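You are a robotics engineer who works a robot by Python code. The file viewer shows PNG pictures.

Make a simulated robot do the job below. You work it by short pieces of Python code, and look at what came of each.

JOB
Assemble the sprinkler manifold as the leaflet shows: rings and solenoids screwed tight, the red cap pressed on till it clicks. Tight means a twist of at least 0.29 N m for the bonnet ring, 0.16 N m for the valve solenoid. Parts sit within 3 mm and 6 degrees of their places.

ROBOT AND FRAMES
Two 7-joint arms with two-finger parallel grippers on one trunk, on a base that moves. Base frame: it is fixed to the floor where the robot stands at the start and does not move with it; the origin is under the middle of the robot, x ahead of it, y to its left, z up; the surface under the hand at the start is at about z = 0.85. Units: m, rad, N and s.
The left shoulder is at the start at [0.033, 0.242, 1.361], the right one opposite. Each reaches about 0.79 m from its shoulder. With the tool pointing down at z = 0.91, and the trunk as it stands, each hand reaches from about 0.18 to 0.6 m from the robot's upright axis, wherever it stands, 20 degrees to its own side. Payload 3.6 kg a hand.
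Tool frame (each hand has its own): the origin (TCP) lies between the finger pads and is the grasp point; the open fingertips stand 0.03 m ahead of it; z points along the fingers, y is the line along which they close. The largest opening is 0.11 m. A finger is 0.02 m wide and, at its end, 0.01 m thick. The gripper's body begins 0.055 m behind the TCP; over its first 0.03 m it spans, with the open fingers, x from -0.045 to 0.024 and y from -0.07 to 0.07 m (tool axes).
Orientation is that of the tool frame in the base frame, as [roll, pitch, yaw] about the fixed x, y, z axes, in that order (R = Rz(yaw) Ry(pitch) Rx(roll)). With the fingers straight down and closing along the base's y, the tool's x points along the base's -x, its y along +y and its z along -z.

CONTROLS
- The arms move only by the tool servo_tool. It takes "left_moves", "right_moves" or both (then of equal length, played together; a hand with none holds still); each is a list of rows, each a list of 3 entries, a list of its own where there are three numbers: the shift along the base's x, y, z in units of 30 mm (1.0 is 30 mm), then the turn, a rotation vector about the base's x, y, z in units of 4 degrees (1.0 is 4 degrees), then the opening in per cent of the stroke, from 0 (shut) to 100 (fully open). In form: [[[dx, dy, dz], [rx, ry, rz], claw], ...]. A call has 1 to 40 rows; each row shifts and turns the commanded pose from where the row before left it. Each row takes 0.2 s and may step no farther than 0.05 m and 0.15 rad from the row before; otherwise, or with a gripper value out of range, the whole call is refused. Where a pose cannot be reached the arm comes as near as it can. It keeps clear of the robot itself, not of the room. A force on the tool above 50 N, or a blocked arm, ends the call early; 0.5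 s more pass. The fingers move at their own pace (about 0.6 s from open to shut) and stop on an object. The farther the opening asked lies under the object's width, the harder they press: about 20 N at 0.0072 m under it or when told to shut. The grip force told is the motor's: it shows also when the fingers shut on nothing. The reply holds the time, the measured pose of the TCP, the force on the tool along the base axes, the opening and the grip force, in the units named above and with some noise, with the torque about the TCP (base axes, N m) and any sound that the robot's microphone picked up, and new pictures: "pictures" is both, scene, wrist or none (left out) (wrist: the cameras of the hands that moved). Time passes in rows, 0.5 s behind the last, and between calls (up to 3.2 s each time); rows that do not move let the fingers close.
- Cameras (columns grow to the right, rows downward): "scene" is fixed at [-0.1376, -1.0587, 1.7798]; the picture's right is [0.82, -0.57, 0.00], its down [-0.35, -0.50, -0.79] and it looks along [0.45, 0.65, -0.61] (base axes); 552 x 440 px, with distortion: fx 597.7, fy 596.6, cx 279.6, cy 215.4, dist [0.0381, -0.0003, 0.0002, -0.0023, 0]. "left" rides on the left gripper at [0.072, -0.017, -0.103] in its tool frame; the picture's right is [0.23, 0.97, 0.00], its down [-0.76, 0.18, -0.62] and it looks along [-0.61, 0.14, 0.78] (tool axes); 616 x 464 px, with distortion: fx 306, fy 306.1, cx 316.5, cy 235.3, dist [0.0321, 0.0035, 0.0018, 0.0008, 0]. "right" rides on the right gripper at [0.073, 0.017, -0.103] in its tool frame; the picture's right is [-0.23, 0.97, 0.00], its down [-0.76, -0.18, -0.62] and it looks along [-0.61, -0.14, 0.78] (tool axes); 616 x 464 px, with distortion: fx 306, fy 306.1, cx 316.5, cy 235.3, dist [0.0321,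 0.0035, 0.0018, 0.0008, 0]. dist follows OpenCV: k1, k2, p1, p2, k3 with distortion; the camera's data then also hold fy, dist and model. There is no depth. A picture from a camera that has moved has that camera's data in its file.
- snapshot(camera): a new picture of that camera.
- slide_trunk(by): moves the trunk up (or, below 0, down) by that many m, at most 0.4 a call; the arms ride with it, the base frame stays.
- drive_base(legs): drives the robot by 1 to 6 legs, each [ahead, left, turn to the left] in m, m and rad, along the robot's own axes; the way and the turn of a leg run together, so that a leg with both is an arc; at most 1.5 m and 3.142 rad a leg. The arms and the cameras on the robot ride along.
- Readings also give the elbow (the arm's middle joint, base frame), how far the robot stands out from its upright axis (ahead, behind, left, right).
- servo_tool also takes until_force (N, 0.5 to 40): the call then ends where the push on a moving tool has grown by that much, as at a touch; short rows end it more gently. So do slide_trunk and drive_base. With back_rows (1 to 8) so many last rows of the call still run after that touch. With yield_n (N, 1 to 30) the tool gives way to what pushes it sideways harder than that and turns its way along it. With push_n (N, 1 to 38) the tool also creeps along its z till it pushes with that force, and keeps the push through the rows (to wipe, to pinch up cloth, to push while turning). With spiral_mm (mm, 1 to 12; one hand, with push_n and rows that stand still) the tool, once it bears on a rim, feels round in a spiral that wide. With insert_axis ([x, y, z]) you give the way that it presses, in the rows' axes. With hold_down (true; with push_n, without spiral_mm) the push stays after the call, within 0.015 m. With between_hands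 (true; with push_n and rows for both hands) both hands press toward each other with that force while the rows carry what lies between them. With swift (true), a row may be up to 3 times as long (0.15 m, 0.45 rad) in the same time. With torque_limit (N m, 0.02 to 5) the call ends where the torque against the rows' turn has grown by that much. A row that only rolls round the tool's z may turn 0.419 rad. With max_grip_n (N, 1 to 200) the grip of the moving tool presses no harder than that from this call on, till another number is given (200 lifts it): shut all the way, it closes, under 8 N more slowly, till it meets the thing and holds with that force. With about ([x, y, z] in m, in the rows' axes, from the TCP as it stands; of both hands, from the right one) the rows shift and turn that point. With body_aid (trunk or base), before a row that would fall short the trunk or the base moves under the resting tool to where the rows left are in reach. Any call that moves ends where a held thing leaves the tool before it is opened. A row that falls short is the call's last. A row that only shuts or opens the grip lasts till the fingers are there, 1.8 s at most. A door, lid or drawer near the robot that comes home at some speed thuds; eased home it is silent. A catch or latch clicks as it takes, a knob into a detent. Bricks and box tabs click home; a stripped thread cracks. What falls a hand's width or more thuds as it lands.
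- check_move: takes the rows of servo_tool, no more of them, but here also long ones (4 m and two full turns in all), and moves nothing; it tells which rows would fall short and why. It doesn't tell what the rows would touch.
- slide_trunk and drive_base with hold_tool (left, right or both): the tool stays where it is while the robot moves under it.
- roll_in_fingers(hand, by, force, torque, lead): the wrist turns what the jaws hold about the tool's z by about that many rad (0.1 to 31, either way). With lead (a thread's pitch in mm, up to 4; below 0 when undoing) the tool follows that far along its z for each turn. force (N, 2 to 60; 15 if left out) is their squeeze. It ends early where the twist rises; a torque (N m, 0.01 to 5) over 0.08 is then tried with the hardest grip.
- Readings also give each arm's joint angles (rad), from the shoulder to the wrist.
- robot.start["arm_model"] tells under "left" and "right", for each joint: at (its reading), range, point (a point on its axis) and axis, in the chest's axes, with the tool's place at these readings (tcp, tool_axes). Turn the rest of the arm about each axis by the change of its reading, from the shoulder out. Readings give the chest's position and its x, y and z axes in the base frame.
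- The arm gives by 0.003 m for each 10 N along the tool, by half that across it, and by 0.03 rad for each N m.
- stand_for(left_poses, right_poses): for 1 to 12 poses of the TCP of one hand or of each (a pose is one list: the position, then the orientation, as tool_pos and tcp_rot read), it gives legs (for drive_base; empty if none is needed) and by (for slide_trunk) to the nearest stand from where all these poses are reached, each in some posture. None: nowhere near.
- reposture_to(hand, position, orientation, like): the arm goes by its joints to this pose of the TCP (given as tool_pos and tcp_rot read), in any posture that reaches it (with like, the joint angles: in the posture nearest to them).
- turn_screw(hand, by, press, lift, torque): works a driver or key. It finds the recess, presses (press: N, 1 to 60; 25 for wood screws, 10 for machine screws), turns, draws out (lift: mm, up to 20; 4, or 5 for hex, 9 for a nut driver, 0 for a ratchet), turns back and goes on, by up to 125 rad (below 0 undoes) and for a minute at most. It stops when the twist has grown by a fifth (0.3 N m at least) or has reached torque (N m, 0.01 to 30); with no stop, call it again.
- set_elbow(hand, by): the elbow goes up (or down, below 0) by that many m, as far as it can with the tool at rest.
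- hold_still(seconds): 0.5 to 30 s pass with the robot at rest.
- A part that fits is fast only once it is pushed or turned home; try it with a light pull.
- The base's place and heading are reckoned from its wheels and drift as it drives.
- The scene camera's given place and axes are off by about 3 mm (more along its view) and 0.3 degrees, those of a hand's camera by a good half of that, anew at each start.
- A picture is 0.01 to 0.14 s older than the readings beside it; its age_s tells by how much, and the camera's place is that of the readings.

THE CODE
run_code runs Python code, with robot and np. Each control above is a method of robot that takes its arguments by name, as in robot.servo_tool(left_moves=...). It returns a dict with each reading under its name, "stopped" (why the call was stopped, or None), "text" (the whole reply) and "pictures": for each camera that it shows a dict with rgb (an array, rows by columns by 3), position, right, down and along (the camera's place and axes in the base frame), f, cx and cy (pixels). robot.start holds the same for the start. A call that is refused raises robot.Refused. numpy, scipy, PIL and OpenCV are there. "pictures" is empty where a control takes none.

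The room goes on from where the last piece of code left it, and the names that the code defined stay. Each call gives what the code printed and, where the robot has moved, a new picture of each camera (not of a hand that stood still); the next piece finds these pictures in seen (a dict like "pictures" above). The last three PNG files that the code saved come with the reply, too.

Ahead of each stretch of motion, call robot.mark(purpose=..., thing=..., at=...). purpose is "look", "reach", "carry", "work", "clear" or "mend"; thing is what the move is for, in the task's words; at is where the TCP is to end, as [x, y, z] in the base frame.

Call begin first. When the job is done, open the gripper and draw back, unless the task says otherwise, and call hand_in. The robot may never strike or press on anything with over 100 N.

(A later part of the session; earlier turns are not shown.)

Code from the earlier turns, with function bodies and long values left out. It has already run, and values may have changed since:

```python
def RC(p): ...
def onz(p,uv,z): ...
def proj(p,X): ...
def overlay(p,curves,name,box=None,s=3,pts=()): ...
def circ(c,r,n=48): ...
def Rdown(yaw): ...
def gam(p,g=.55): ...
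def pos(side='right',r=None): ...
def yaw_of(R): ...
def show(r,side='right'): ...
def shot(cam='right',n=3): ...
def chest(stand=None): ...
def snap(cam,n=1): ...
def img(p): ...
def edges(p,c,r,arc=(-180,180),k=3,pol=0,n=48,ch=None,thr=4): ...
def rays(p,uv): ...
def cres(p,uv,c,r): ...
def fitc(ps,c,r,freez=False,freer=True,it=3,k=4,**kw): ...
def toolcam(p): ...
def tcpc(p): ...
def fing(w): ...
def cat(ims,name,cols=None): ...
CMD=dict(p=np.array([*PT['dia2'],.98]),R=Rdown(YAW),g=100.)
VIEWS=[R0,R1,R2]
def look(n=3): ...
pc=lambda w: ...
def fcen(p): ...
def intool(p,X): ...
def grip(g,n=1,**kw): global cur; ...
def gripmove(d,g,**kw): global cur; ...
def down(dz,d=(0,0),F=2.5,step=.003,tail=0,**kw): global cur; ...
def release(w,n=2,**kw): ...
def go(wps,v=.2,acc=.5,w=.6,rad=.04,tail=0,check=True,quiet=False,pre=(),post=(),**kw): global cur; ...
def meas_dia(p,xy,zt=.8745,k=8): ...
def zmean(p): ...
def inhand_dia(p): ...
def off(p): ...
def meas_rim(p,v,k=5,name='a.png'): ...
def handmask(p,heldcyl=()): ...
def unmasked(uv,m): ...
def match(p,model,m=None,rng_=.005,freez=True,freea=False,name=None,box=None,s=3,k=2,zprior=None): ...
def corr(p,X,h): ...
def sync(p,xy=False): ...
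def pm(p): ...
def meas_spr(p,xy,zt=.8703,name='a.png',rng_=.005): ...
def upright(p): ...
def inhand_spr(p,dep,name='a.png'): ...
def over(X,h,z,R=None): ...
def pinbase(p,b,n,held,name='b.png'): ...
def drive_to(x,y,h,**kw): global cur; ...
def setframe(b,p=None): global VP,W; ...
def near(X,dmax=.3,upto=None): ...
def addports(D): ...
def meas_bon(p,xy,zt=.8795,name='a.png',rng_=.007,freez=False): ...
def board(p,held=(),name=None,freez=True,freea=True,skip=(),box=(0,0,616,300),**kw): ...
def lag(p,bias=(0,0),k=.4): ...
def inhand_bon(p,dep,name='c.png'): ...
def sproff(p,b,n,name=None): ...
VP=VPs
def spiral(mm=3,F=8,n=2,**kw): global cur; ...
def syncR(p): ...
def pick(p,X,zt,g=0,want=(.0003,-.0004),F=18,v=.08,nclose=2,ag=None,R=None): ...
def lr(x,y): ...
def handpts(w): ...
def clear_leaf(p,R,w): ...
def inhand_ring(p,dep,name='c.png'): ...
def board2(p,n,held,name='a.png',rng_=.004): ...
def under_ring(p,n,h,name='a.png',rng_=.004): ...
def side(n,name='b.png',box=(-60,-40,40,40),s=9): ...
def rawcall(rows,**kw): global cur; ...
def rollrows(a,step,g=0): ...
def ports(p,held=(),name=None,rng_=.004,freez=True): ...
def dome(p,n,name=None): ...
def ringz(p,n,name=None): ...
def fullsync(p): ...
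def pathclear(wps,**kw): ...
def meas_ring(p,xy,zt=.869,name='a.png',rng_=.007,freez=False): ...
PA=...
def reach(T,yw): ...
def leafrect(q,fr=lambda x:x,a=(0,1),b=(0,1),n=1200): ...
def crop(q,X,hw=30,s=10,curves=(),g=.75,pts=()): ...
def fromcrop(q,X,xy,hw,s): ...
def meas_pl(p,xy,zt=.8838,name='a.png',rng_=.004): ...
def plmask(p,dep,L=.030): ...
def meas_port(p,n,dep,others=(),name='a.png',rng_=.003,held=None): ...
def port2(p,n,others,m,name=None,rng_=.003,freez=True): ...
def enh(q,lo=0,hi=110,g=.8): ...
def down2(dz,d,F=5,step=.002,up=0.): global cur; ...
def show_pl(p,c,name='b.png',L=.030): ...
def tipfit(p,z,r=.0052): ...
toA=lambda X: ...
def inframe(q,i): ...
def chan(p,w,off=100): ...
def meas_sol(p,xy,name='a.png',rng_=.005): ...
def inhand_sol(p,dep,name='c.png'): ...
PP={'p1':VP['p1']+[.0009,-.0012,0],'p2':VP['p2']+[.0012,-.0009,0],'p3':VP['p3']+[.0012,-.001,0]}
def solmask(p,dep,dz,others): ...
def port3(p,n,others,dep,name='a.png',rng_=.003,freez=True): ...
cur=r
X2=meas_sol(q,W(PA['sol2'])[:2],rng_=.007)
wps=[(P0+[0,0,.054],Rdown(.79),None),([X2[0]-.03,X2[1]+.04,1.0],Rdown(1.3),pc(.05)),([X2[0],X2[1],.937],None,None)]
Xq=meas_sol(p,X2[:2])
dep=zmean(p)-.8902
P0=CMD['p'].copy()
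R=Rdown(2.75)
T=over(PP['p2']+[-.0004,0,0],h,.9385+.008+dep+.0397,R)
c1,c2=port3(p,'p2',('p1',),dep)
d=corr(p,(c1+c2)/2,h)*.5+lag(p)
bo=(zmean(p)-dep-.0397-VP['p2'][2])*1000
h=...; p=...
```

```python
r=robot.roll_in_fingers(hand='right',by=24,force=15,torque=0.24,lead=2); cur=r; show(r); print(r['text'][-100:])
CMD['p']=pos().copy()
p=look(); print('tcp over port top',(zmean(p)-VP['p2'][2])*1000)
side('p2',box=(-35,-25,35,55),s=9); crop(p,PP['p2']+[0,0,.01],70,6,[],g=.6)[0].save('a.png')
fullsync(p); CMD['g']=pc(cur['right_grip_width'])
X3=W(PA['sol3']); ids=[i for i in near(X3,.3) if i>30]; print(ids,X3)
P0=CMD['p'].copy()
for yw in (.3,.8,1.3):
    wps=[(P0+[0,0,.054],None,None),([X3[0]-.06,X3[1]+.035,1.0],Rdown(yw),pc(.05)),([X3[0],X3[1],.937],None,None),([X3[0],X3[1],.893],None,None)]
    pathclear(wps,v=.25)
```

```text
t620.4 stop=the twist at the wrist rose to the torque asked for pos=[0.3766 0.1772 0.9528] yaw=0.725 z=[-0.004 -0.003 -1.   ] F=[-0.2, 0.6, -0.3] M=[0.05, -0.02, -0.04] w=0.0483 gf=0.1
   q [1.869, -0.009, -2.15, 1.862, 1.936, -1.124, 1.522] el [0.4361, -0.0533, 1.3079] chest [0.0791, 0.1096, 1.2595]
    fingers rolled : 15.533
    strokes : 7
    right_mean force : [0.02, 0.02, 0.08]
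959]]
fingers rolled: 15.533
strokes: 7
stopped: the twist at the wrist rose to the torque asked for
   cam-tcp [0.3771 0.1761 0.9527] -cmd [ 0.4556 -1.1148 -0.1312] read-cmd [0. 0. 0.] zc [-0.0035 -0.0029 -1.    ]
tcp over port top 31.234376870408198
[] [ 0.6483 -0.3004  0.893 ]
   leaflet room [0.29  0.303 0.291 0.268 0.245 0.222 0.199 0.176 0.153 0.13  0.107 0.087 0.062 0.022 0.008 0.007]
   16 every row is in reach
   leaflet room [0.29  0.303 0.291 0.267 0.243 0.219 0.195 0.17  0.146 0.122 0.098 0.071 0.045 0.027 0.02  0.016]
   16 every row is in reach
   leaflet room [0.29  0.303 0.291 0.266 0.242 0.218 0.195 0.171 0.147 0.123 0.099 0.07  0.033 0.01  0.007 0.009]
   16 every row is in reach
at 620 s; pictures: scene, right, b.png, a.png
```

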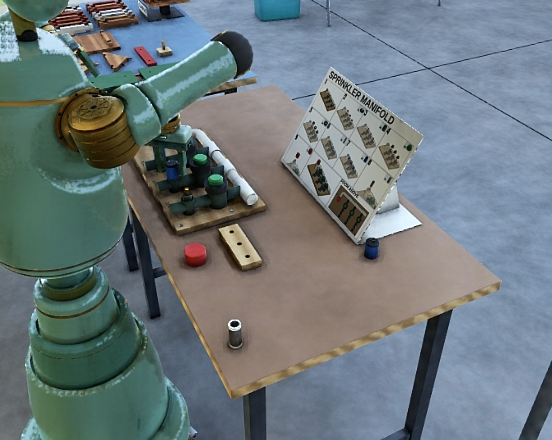

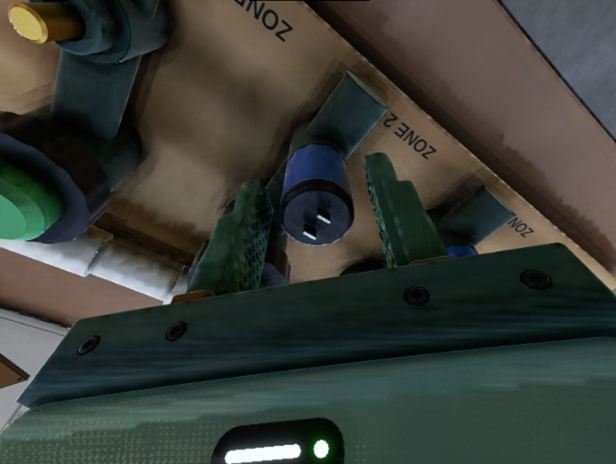

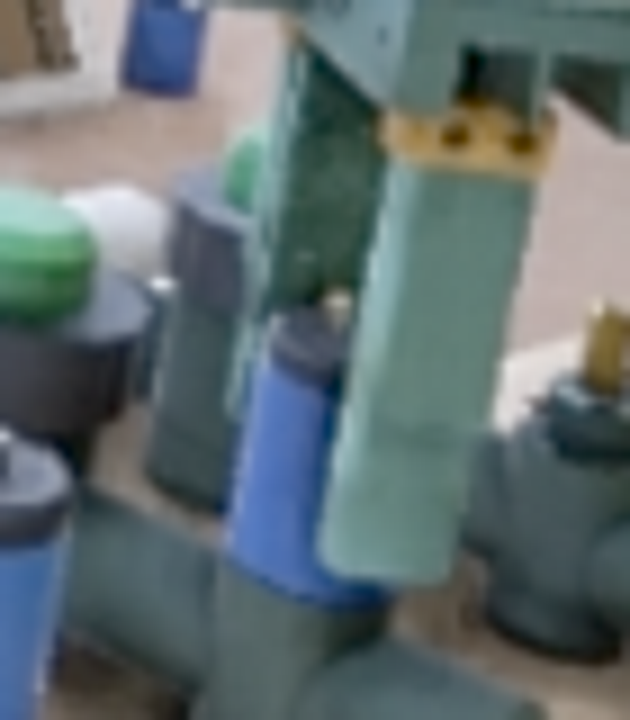

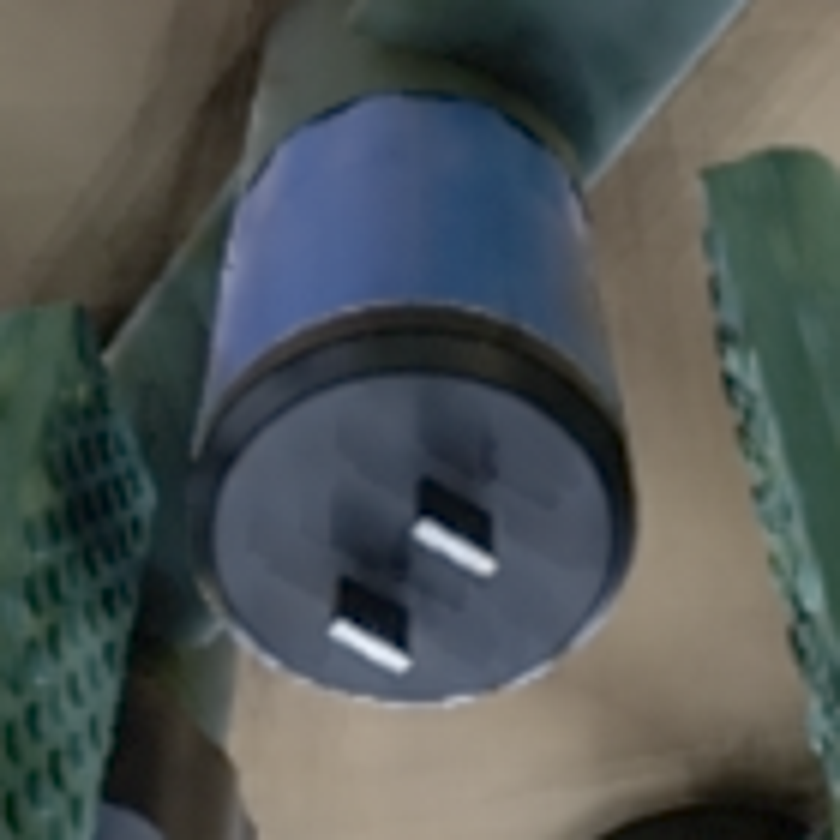

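```python
Bc=W([.643,-.262,.851]); Tc=W([.784,-.285,1.116]); edge=np.linspace(Bc,Tc,20); bot=np.linspace(Bc,W([.703,.159,.851]),20)
ims=[]
cands=[]
for i,q in enumerate(VIEWS):
    qq=inframe(pm(q),i) if 'tcp' in q else q
    for X in (Bc,X3):
        c=(X-qq['position'])@RC(qq); u=proj(qq,X)[0]
        if c[2]>0.02 and 5<u[0]<610 and 5<u[1]<400 and not handmask(q)[int(u[1]),int(u[0])] and np.linalg.norm(c)<.4: cands.append((round(np.linalg.norm(c),3),i)); break
print(sorted(cands))
for d_,i in sorted(cands)[:4]:
    qq=inframe(pm(VIEWS[i]),i); ims.append(overlay(gam(qq,.8),[edge[:10],bot[:8],(circ([X3[0],X3[1],.8902],.0155),'red'),(circ([X3[0],X3[1],.8505],.0155),'red')],None,None,1.1))
cat(ims,'a.png',2)
S=shot('scene',4); overlay(S,[edge,bot,(circ([X3[0],X3[1],.8902],.0155),'red')],'b.png',(320,110,450,280),6)
```

```text
[(np.float64(0.174), 94), (np.float64(0.212), 93), (np.float64(0.247), 22), (np.float64(0.263), 59)]
at 620 s; pictures: a.png, b.png
```

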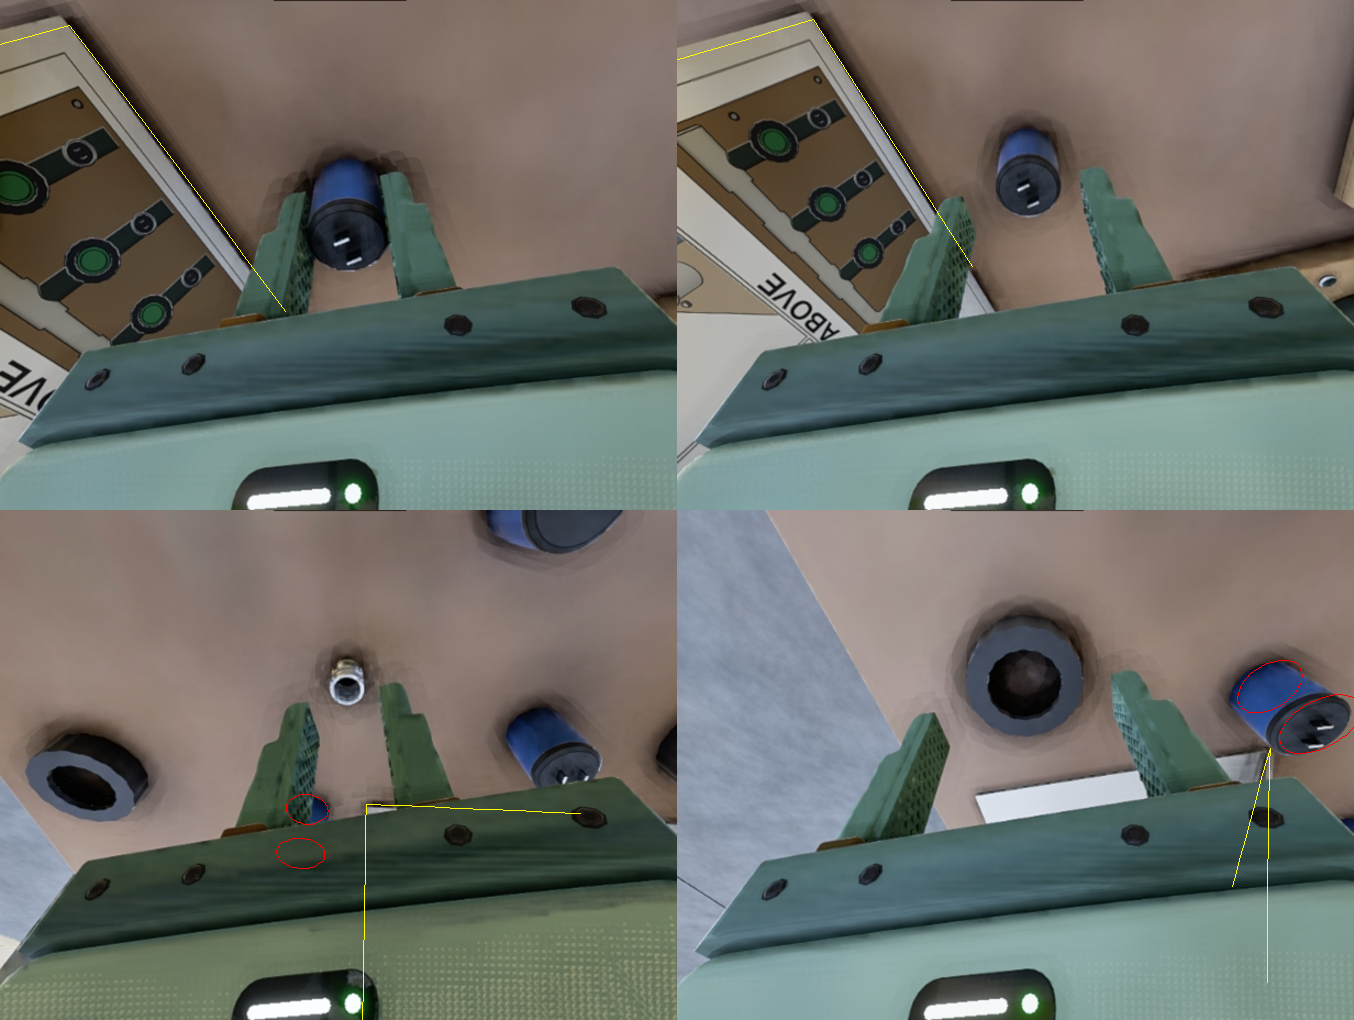

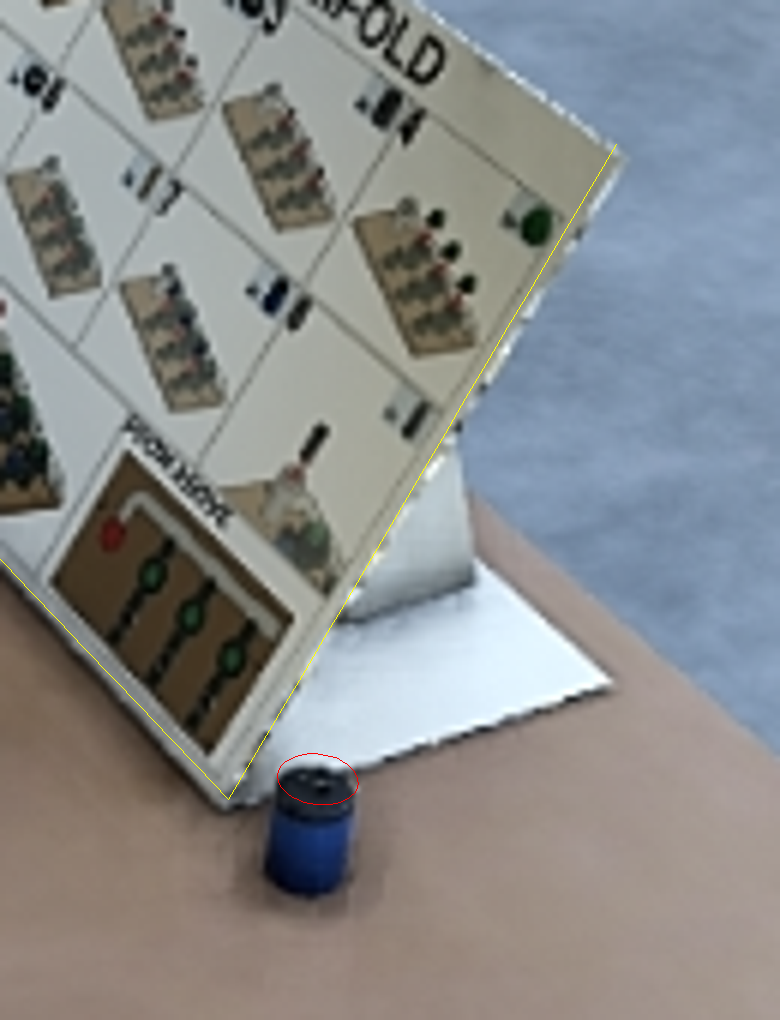

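```python
q=VIEWS[59]; X3=meas_sol(q,W(PA['sol3'])[:2]+[.002,0],rng_=.007); X3[:2]+=(q['tcp']-q['tc'])[:2]/2; print(X3)
# leaflet's right edge: points read off the pictures
obs=[(pm(VIEWS[94]),[(61/1.1,15/1.1),(1/1.1,31/1.1)]),(pm(VIEWS[93]),[((810-677)/1.1,12/1.1),(1/1.1,53/1.1)])]
for q,uv in obs: print(onz(q,uv[0],.854))
ims=[overlay(gam(pm(VIEWS[i]),.8),[],None,(0,0,150,100),4) for i in(93,94)]; cat(ims,'b.png')
```

```text
match shift [ 2.1402 -0.5674  0.    ] ang 0.0 res [(24, 0.06), (28, -0.03), (28, 0.66)] mad 0.216
   res [(30, -0.05), (30, 0.28), (24, 0.14)]
   solenoid [ 0.6526 -0.3012  0.8907] tool [-0.0384  0.1249  0.033 ]
[ 0.652  -0.3009  0.8907]
[ 0.6429 -0.2587  0.854 ]
[ 0.6426 -0.2581  0.854 ]
at 620 s; pictures: a.png, b.png
```

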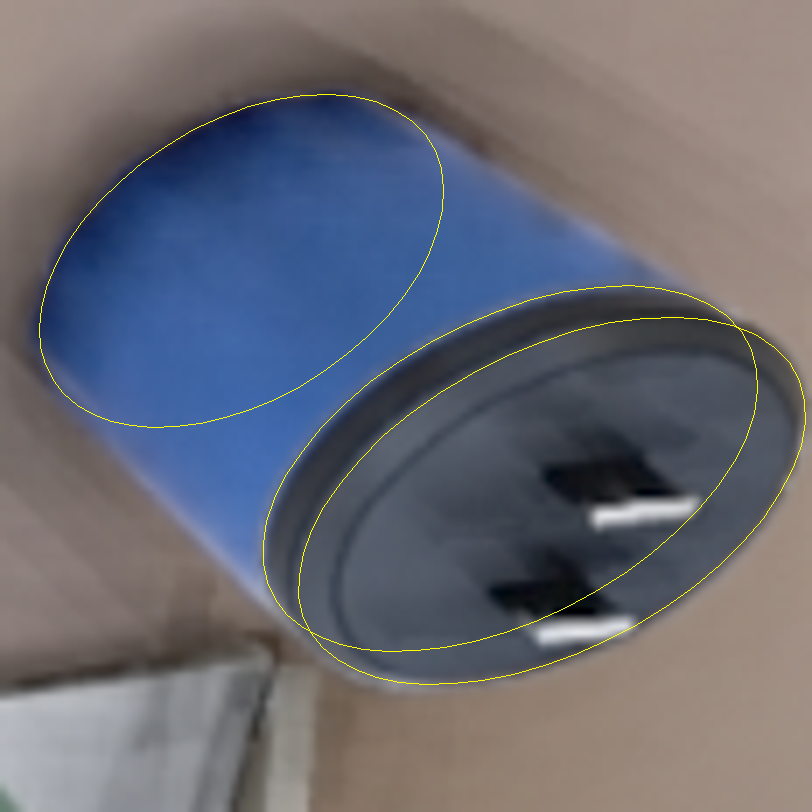

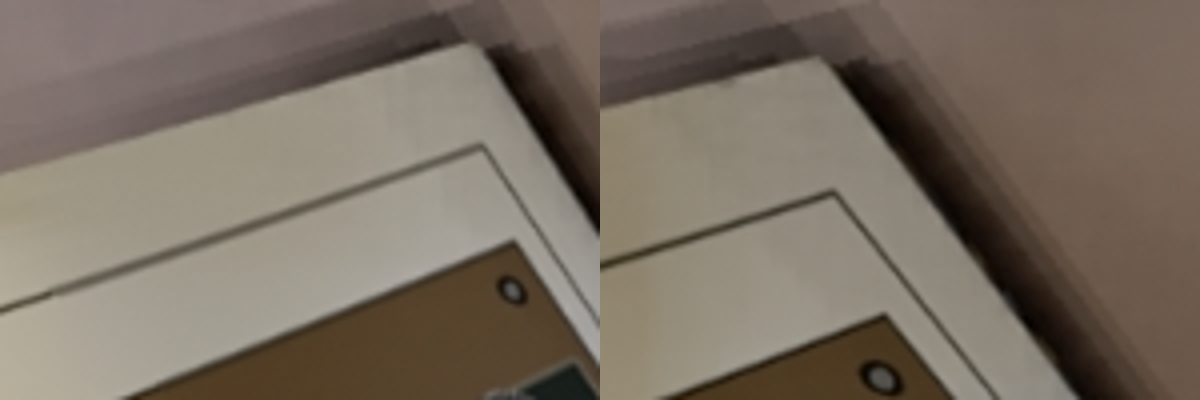

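```python
P0=CMD['p'].copy()
wps=[(P0+[0,0,.056],Rdown(.72),None),([X3[0]-.045,X3[1]-.005,.995],Rdown(.68),pc(.05)),([X3[0]-.002,X3[1]-.0015,.94],None,None)]
pathclear(wps,v=.25)
robot.mark(purpose='reach',thing='third solenoid',at=[float(X3[0]),float(X3[1]),0.902])
r=go(wps,v=.25,rad=.025,tail=2)
p=look(); Xq=meas_sol(p,X3[:2])
L=shot('left',6); u,v=proj(L,pos()+[0,0,.05])[0].astype(int); overlay(gam(L,.8),[],None,(u-50,v-40,u+50,v+50),9).rotate(180).save('b.png')
```

```text
leaflet room [0.29  0.303 0.295 0.271 0.248 0.224 0.201 0.177 0.154 0.13  0.107 0.084 0.078 0.059 0.038 0.033]
   16 every row is in reach
t624.1 stop=None pos=[ 0.6501 -0.3016  0.9431] yaw=0.676 z=[ 0. -0. -1.] F=[0.8, 0.4, -0.2] M=[0.01, 0.0, -0.01] w=0.0495 gf=0.1
   q [1.653, 0.899, -2.065, 0.979, 2.25, -1.37, -0.113] el [0.3804, -0.3188, 1.2384] chest [0.0799, 0.1074, 1.2569]
    right joints allow a turn about the tool's z of : [3.316, -2.967]
    right_mean force : [0.37, -0.33, -0.36]
   cam-tcp [ 0.6528 -0.3028  0.9424] -cmd [ 2.8787 -0.4673  2.4287] read-cmd [0.1352 0.7762 3.1   ] zc [-0.0013 -0.0026 -1.    ]
   match shift [-1.0042 -3.2771  0.    ] ang 0.0 res [(32, -0.06), (28, -0.12), (21, 0.46)] mad 0.171
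   res [(27, 0.01), (30, 0.01), (30, -0.04)]
   solenoid [ 0.6508 -0.3043  0.8899] tool [0.0023 0.0002 0.0526]
at 624 s; pictures: scene, right, a.png, b.png
```

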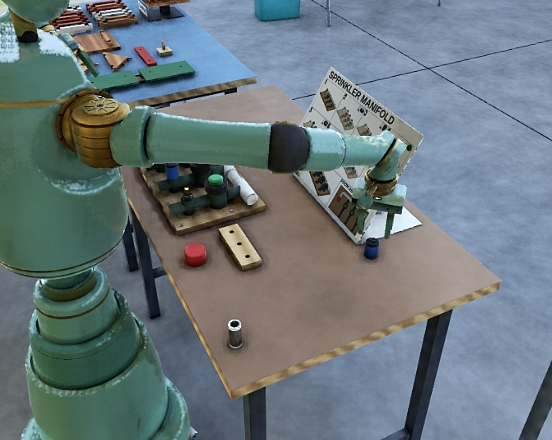

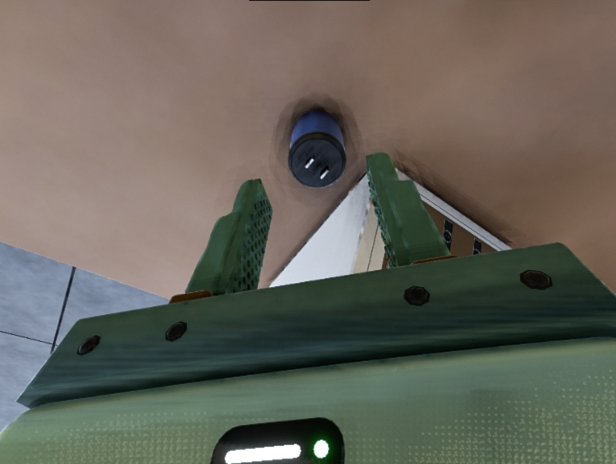

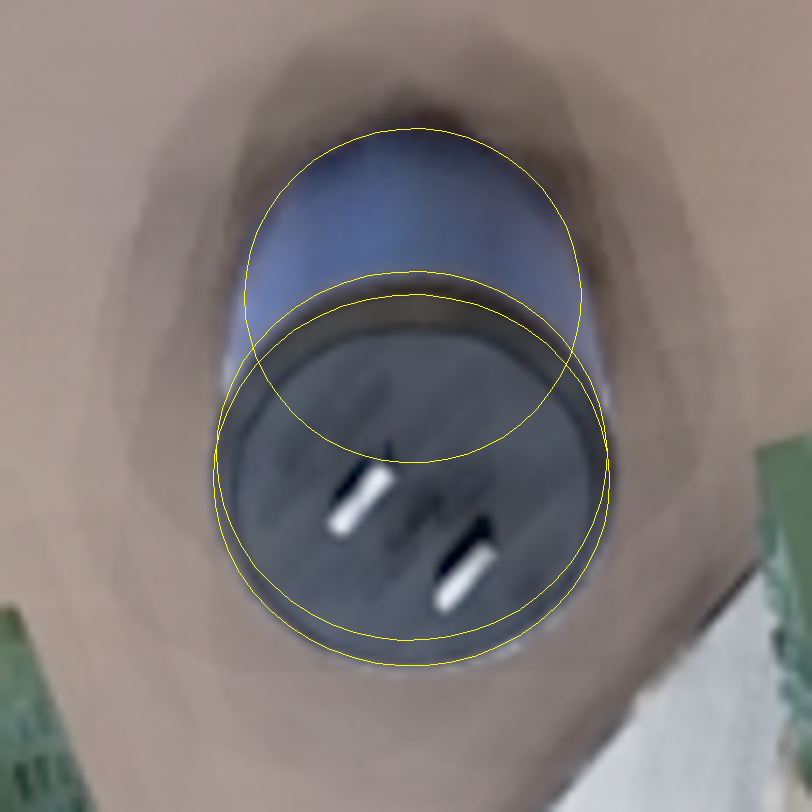

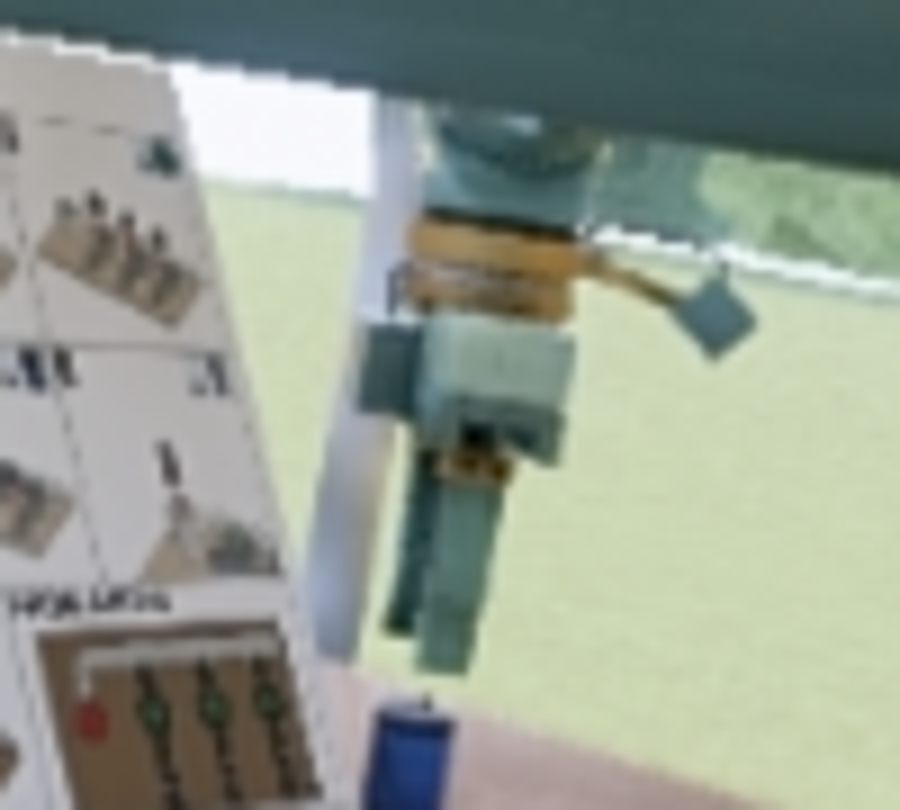

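```python
r=pick(p,Xq,.898,F=20,want=(.0004,-.0003))
p=look(); dep=zmean(p)-.8902; print(dep); Rs3_a=p
h=inhand_sol(p,dep,None)
assert .026<cur['right_grip_width']<.033
sync(p); P0=CMD['p'].copy(); R=Rdown(2.45)
T=over(PP['p1']+[-.0002,0,0],h,.9385+.008+dep+.0397,R)
robot.mark(purpose='carry',thing='solenoid onto the near port',at=[float(T[0]),float(T[1]),0.962])
wps=[(P0+[-.004,-.002,.04],Rdown(.68),None),(P0+[-.09,.04,.115],Rdown(.9),None),(T+[.006,-.02,.03],Rdown(2.4),None),(T,R,None)]
pathclear(wps,v=.24,rad=.035)
r=go(wps,v=.24,rad=.035,tail=2)
p=look(8); Rs3_b=p; h=inhand_sol(p,dep,None); c1,c2=port3(p,'p1',(),dep)
side('p1',box=(-35,-20,35,60),s=11)
```

```text
shift [ -1.1585  -0.784  -44.7643]
t626.4 stop=None pos=[ 0.65   -0.3024  0.8967] yaw=0.676 z=[-0.001 -0.002 -1.   ] F=[-0.4, -0.1, -0.4] M=[0.0, 0.04, -0.03] w=0.0313 gf=20.1
   q [1.522, 0.845, -2.026, 0.869, 2.238, -1.285, -0.194] el [0.3886, -0.3073, 1.2119] chest [0.0799, 0.1073, 1.2569]
    right joints allow a turn about the tool's z of : [3.316, -2.793]
    right_mean force : [0.07, 0.36, 0.0]
   cam-tcp [ 0.6507 -0.3027  0.8971] -cmd [1.8453 0.4352 1.8699] read-cmd [1.1937 0.7602 1.4643] zc [-0.0023 -0.0013 -1.    ]
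0.006702801035357253
   res [(25, 0.05), (28, 0.15), (24, 0.28)]
   in hand [ 0.0011 -0.0003  0.0067]
   leaflet room [0.022 0.037 0.056 0.083 0.111 0.13  0.149 0.169 0.189 0.204 0.219 0.235 0.253 0.271 0.29  0.308 0.316 0.313 0.31 ]
   19 every row is in reach
t630.7 stop=None pos=[0.3618 0.0687 0.9924] yaw=2.443 z=[ 0.     0.005 -1.   ] F=[0.8, -0.6, -1.4] M=[0.0, -0.01, 0.04] w=0.0313 gf=19.9
   q [1.765, 0.449, -1.965, 2.26, 1.841, -1.47, -0.047] el [0.4406, -0.1929, 1.279] chest [0.0797, 0.108, 1.261]
    right joints allow a turn about the tool's z of : [3.142, -3.142]
    right_mean force : [0.05, 0.3, -0.46]
   cam-tcp [0.3627 0.0691 0.9919] -cmd [ 0.4311  0.4257 -0.963 ] read-cmd [-0.5141 -0.0145 -0.5028] zc [-0.0001  0.0022 -1.    ]
   res [(24, 0.0), (28, 0.56), (24, 0.36)]
   in hand [ 0.001  -0.0001  0.0067]
   match shift [ 0.1179 -0.734   0.    ] ang 0.0 res [(36, -0.0)] mad 0.089
   shoulder alone [0.0019 0.0007 0.0707]
at 631 s; pictures: scene, right, a.png, b.png
```

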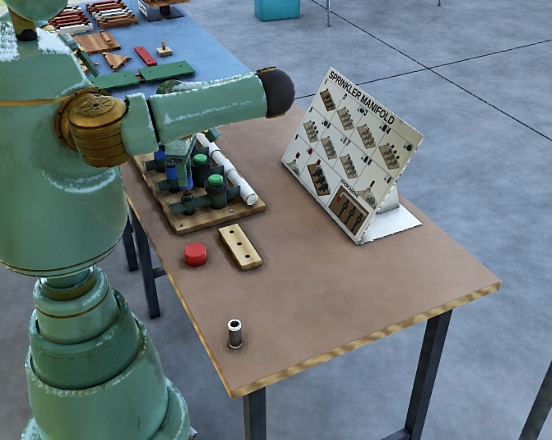

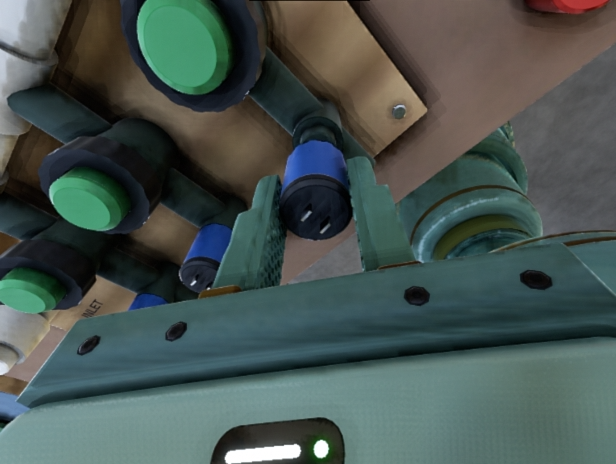

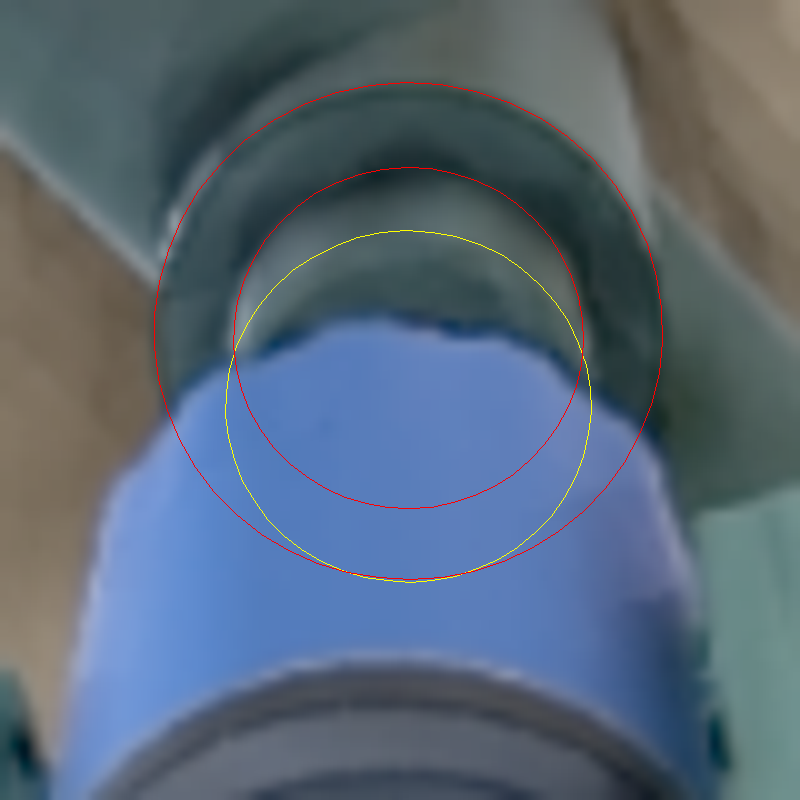

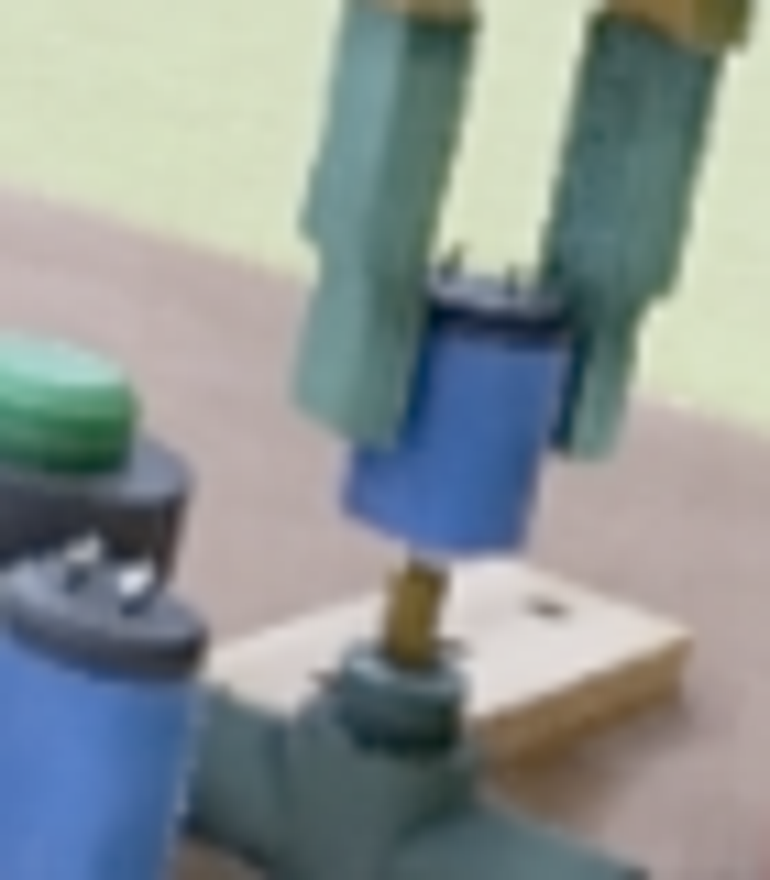

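```python
d=(p['Rc']@np.array([.0004,.0005,0]))[:2]+lag(p); print(d)
r=down(.035,d,F=6,step=.003)
p=look(); bo=(zmean(p)-dep-.0397-VP['p1'][2])*1000; print('bottom over port top',bo)
side('p1',name='c.png',box=(-35,-25,35,55),s=8)
t=robot.check_move(right_moves=rollrows(2.8,.14))['text']; print(t)
if -6<bo<-2.2 and 'every row is in reach' in t:
    robot.mark(purpose='work',thing='screw the solenoid tight on the near port',at=[float(pos()[0]),float(pos()[1]),0.958])
    r=rawcall(rollrows(2.8,.24),push_n=5,torque_limit=.14)
    CMD['p']=pos().copy()
    p=look(); print('bottom over port top',(zmean(p)-dep-.0397-VP['p1'][2])*1000)
    side('p1',box=(-35,-25,35,55),s=8); h=inhand_sol(p,dep,'a.png')
```

```text
[-0.     -0.0006]
t633.6 stop=stopped in row 12 (right hand): the force on the tool changed by as much as was asked; the commanded pose now lies on the row's line, as far along as the tool got pos=[0.3618 0.0683 0.9621] yaw=2.443 z=[ 0.     0.005 -1.   ] F=[-0.9, 0.1, -1.9] M=[-0.01, 0.0, 0.0] w=0.0313 gf=20.3
   q [1.689, 0.438, -2.002, 2.229, 1.744, -1.45, -0.045] el [0.4432, -0.1888, 1.2576] chest [0.0796, 0.1078, 1.261]
    right joints allow a turn about the tool's z of : [3.142, -2.967]
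    stopped in row 12 (right hand) : the force on the tool changed by as much as was asked; the commanded pose now lies on the row's line, as far along as the tool got
   went [  0.   -0.4 -30.3]
   cam-tcp [0.3625 0.0672 0.9625] -cmd [ 0.2465 -0.9831 -0.1096] read-cmd [-0.483   0.1434 -0.5028] zc [-0.0009  0.0009 -1.    ]
bottom over port top -5.606201898965435
every row is in reach
t636.5 stop=None pos=[0.363  0.0674 0.9621] yaw=-0.358 z=[ 0.    -0.003 -1.   ] F=[1.8, 1.5, 4.8] M=[-0.01, -0.01, -0.01] w=0.0313 gf=20.1
   q [1.845, 0.356, -2.161, 2.225, 1.723, -1.237, 2.719] el [0.4437, -0.1648, 1.2984] chest [0.0796, 0.108, 1.261]
    right joints allow a turn about the tool's z of : [0.349, -5.76]
   went [ 1.2 -0.9  0. ] yaw 2.4425926535897933 -> -0.3575926535897934
   cam-tcp [0.3644 0.0677 0.9622] -cmd [1.4007 0.3263 0.1419] read-cmd [0. 0. 0.] zc [ 0.0007 -0.0024 -1.    ]
bottom over port top -5.731835665303331
   res [(24, -0.02), (28, 0.46), (24, 0.16)]
   in hand [ 0.0013 -0.0004  0.0067]
at 636 s; pictures: scene, right, c.png, b.png, a.png
```

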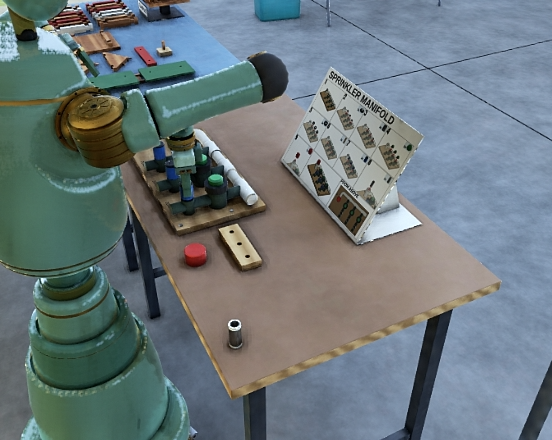

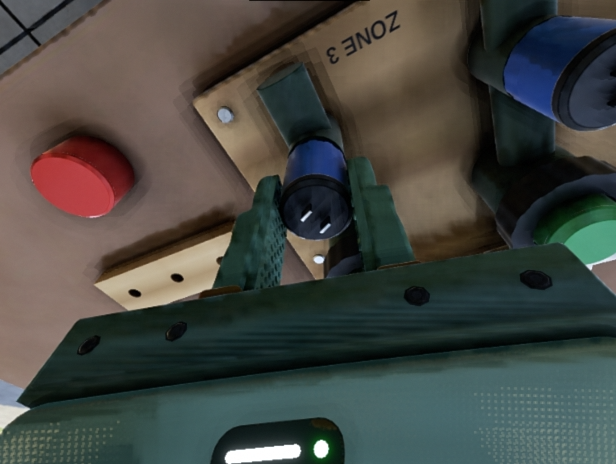

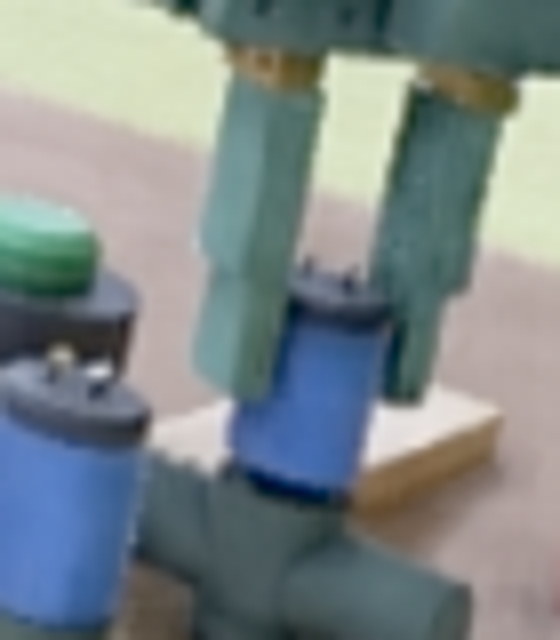

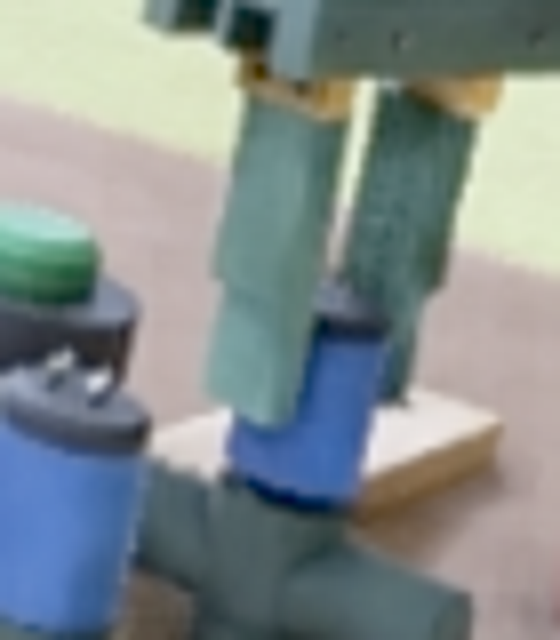

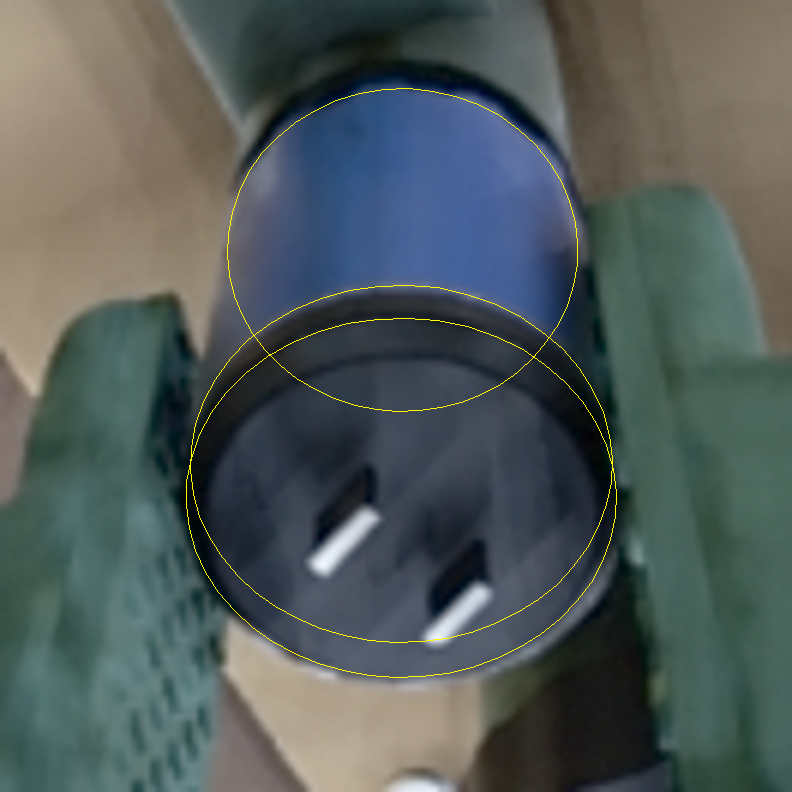

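```python
r=robot.roll_in_fingers(hand='right',by=24,force=15,torque=0.24,lead=2); cur=r; show(r); print(r['text'][-100:])
CMD['p']=pos().copy()
p=look(); print('tcp over port top',(zmean(p)-VP['p1'][2])*1000)
side('p1',box=(-35,-25,35,55),s=9); crop(p,PP['p1']+[0,0,.01],70,6,[],g=.6)[0].save('a.png')
fullsync(p); CMD['g']=pc(cur['right_grip_width'])
S=shot('scene',8); Xf=np.array(PA['fil']); crop(S,Xf-[0,0,.025],26,16,[],g=.8)[0].save('c.png')
```

```text
t705.5 stop=the twist at the wrist rose to the torque asked for pos=[0.3617 0.0686 0.9546] yaw=2.458 z=[ 0.001 -0.01  -1.   ] F=[0.4, 0.8, -0.1] M=[0.04, -0.02, -0.01] w=0.0482 gf=0.1
   q [1.827, 0.347, -2.164, 2.211, 1.716, -1.244, -0.093] el [0.4443, -0.1655, 1.2943] chest [0.0797, 0.1078, 1.261]
    fingers rolled : 15.76
    strokes : 8
    right_mean force : [-0.44, -0.35, 0.0]
.996]]
fingers rolled: 15.76
strokes: 8
stopped: the twist at the wrist rose to the torque asked for
   cam-tcp [0.3634 0.0686 0.9557] -cmd [ 1.7129 -0.0342  1.1202] read-cmd [0. 0. 0.] zc [-0.002  -0.0097 -1.    ]
tcp over port top 33.66008795402753
at 706 s; pictures: scene, right, b.png, a.png, c.png
```

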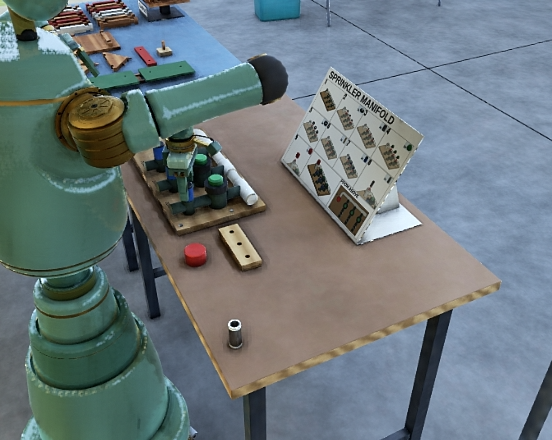

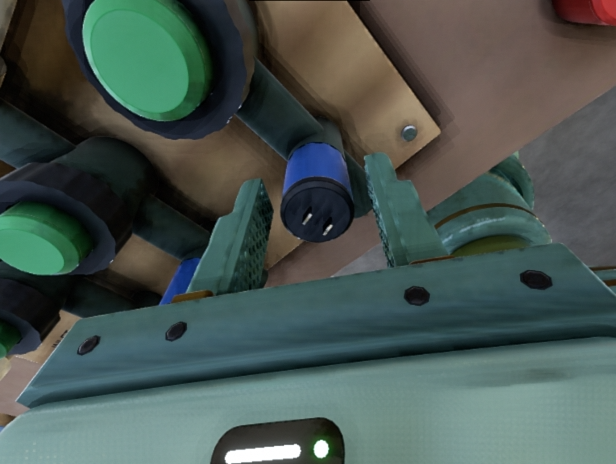

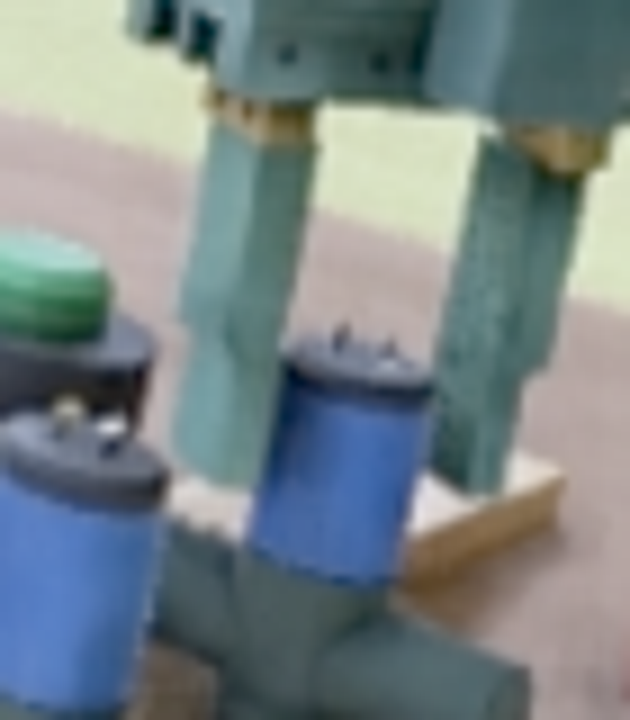

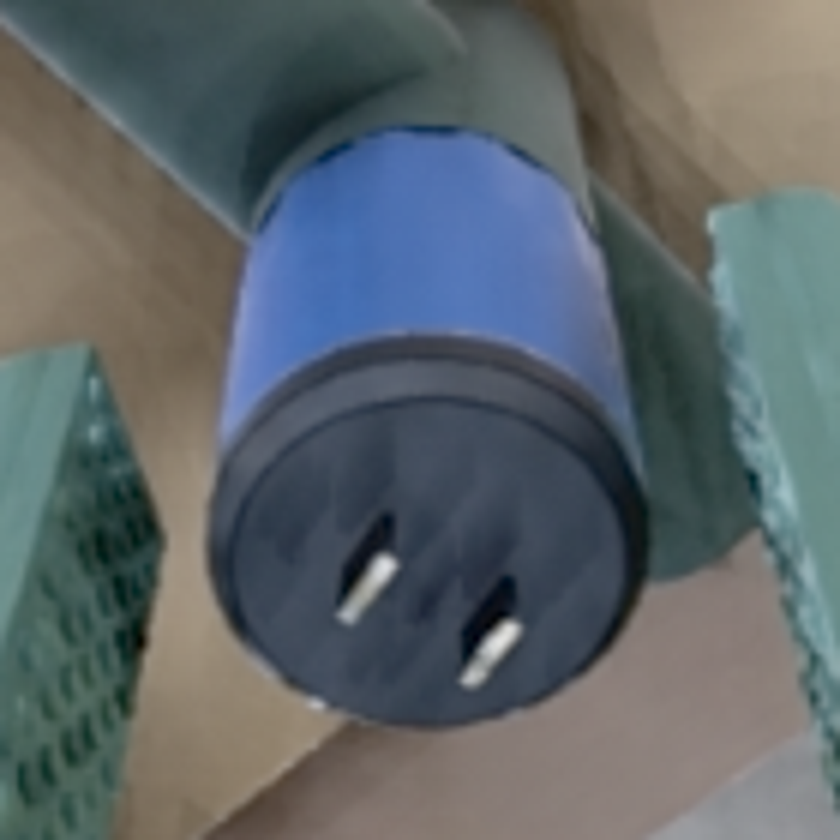

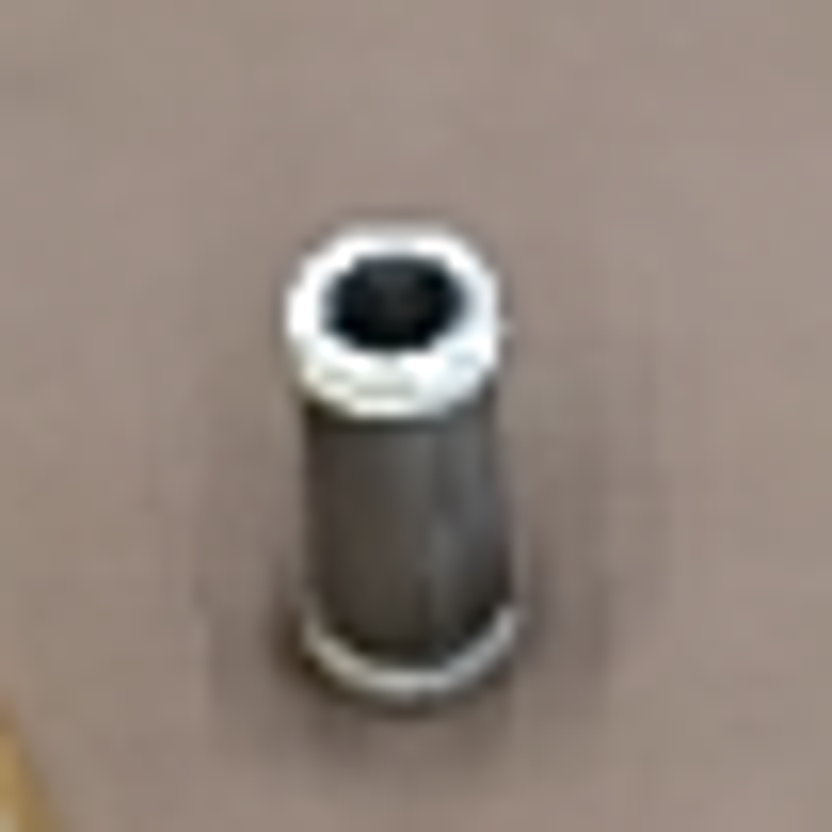

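```python
ut=fromcrop(S,Xf-[0,0,.025],(393,303),26,16); ub=fromcrop(S,Xf-[0,0,.025],(410,622),26,16)
b=onz(S,ub,.8505); print('base',b)
for z in (.90,.905,.91): print(z,onz(S,ut,z))
# scene offset from the holder's hole & cap
Xc=W(PA['cap'])
ids=[i for i in range(71,len(VIEWS)) if i in near(Xc,.24)]; print('cap views',ids)
Xi=W(PA['in']); idi=near(Xi,.26); print('inlet views',idi)
ims=[crop(pm(VIEWS[i]),Xc-[0,0,.012],75,2.6,[circ(Xc,.024),(circ([Xc[0],Xc[1],.8505],.024),'red')],g=.8)[0] for i in ids[:6]]; cat(ims,'a.png',3)
ims=[]
for i in [20,24,52,53,57,58,74,77,88,89,90,91]:
    q=inframe(pm(VIEWS[i]),i); u=proj(q,Xi)[0]
    if -40<u[0]<660 and 0<u[1]<380: ims.append(crop(q,Xi-[0,0,.01],80,2,[circ(Xi,.0135),circ(Xi,.019)],g=1.3)[0]); print(i,end=' ')
cat(ims,'b.png',4)
```

```text
base [ 0.2402 -0.3552  0.8505]
0.9 [ 0.2443 -0.3486  0.9   ]
0.905 [ 0.2421 -0.3526  0.905 ]
0.91 [ 0.24   -0.3566  0.91  ]
cap views [72, 79]
inlet views [20, 24]
20 24 52 53 57 58 74 77 89
at 706 s; pictures: a.png, b.png
```

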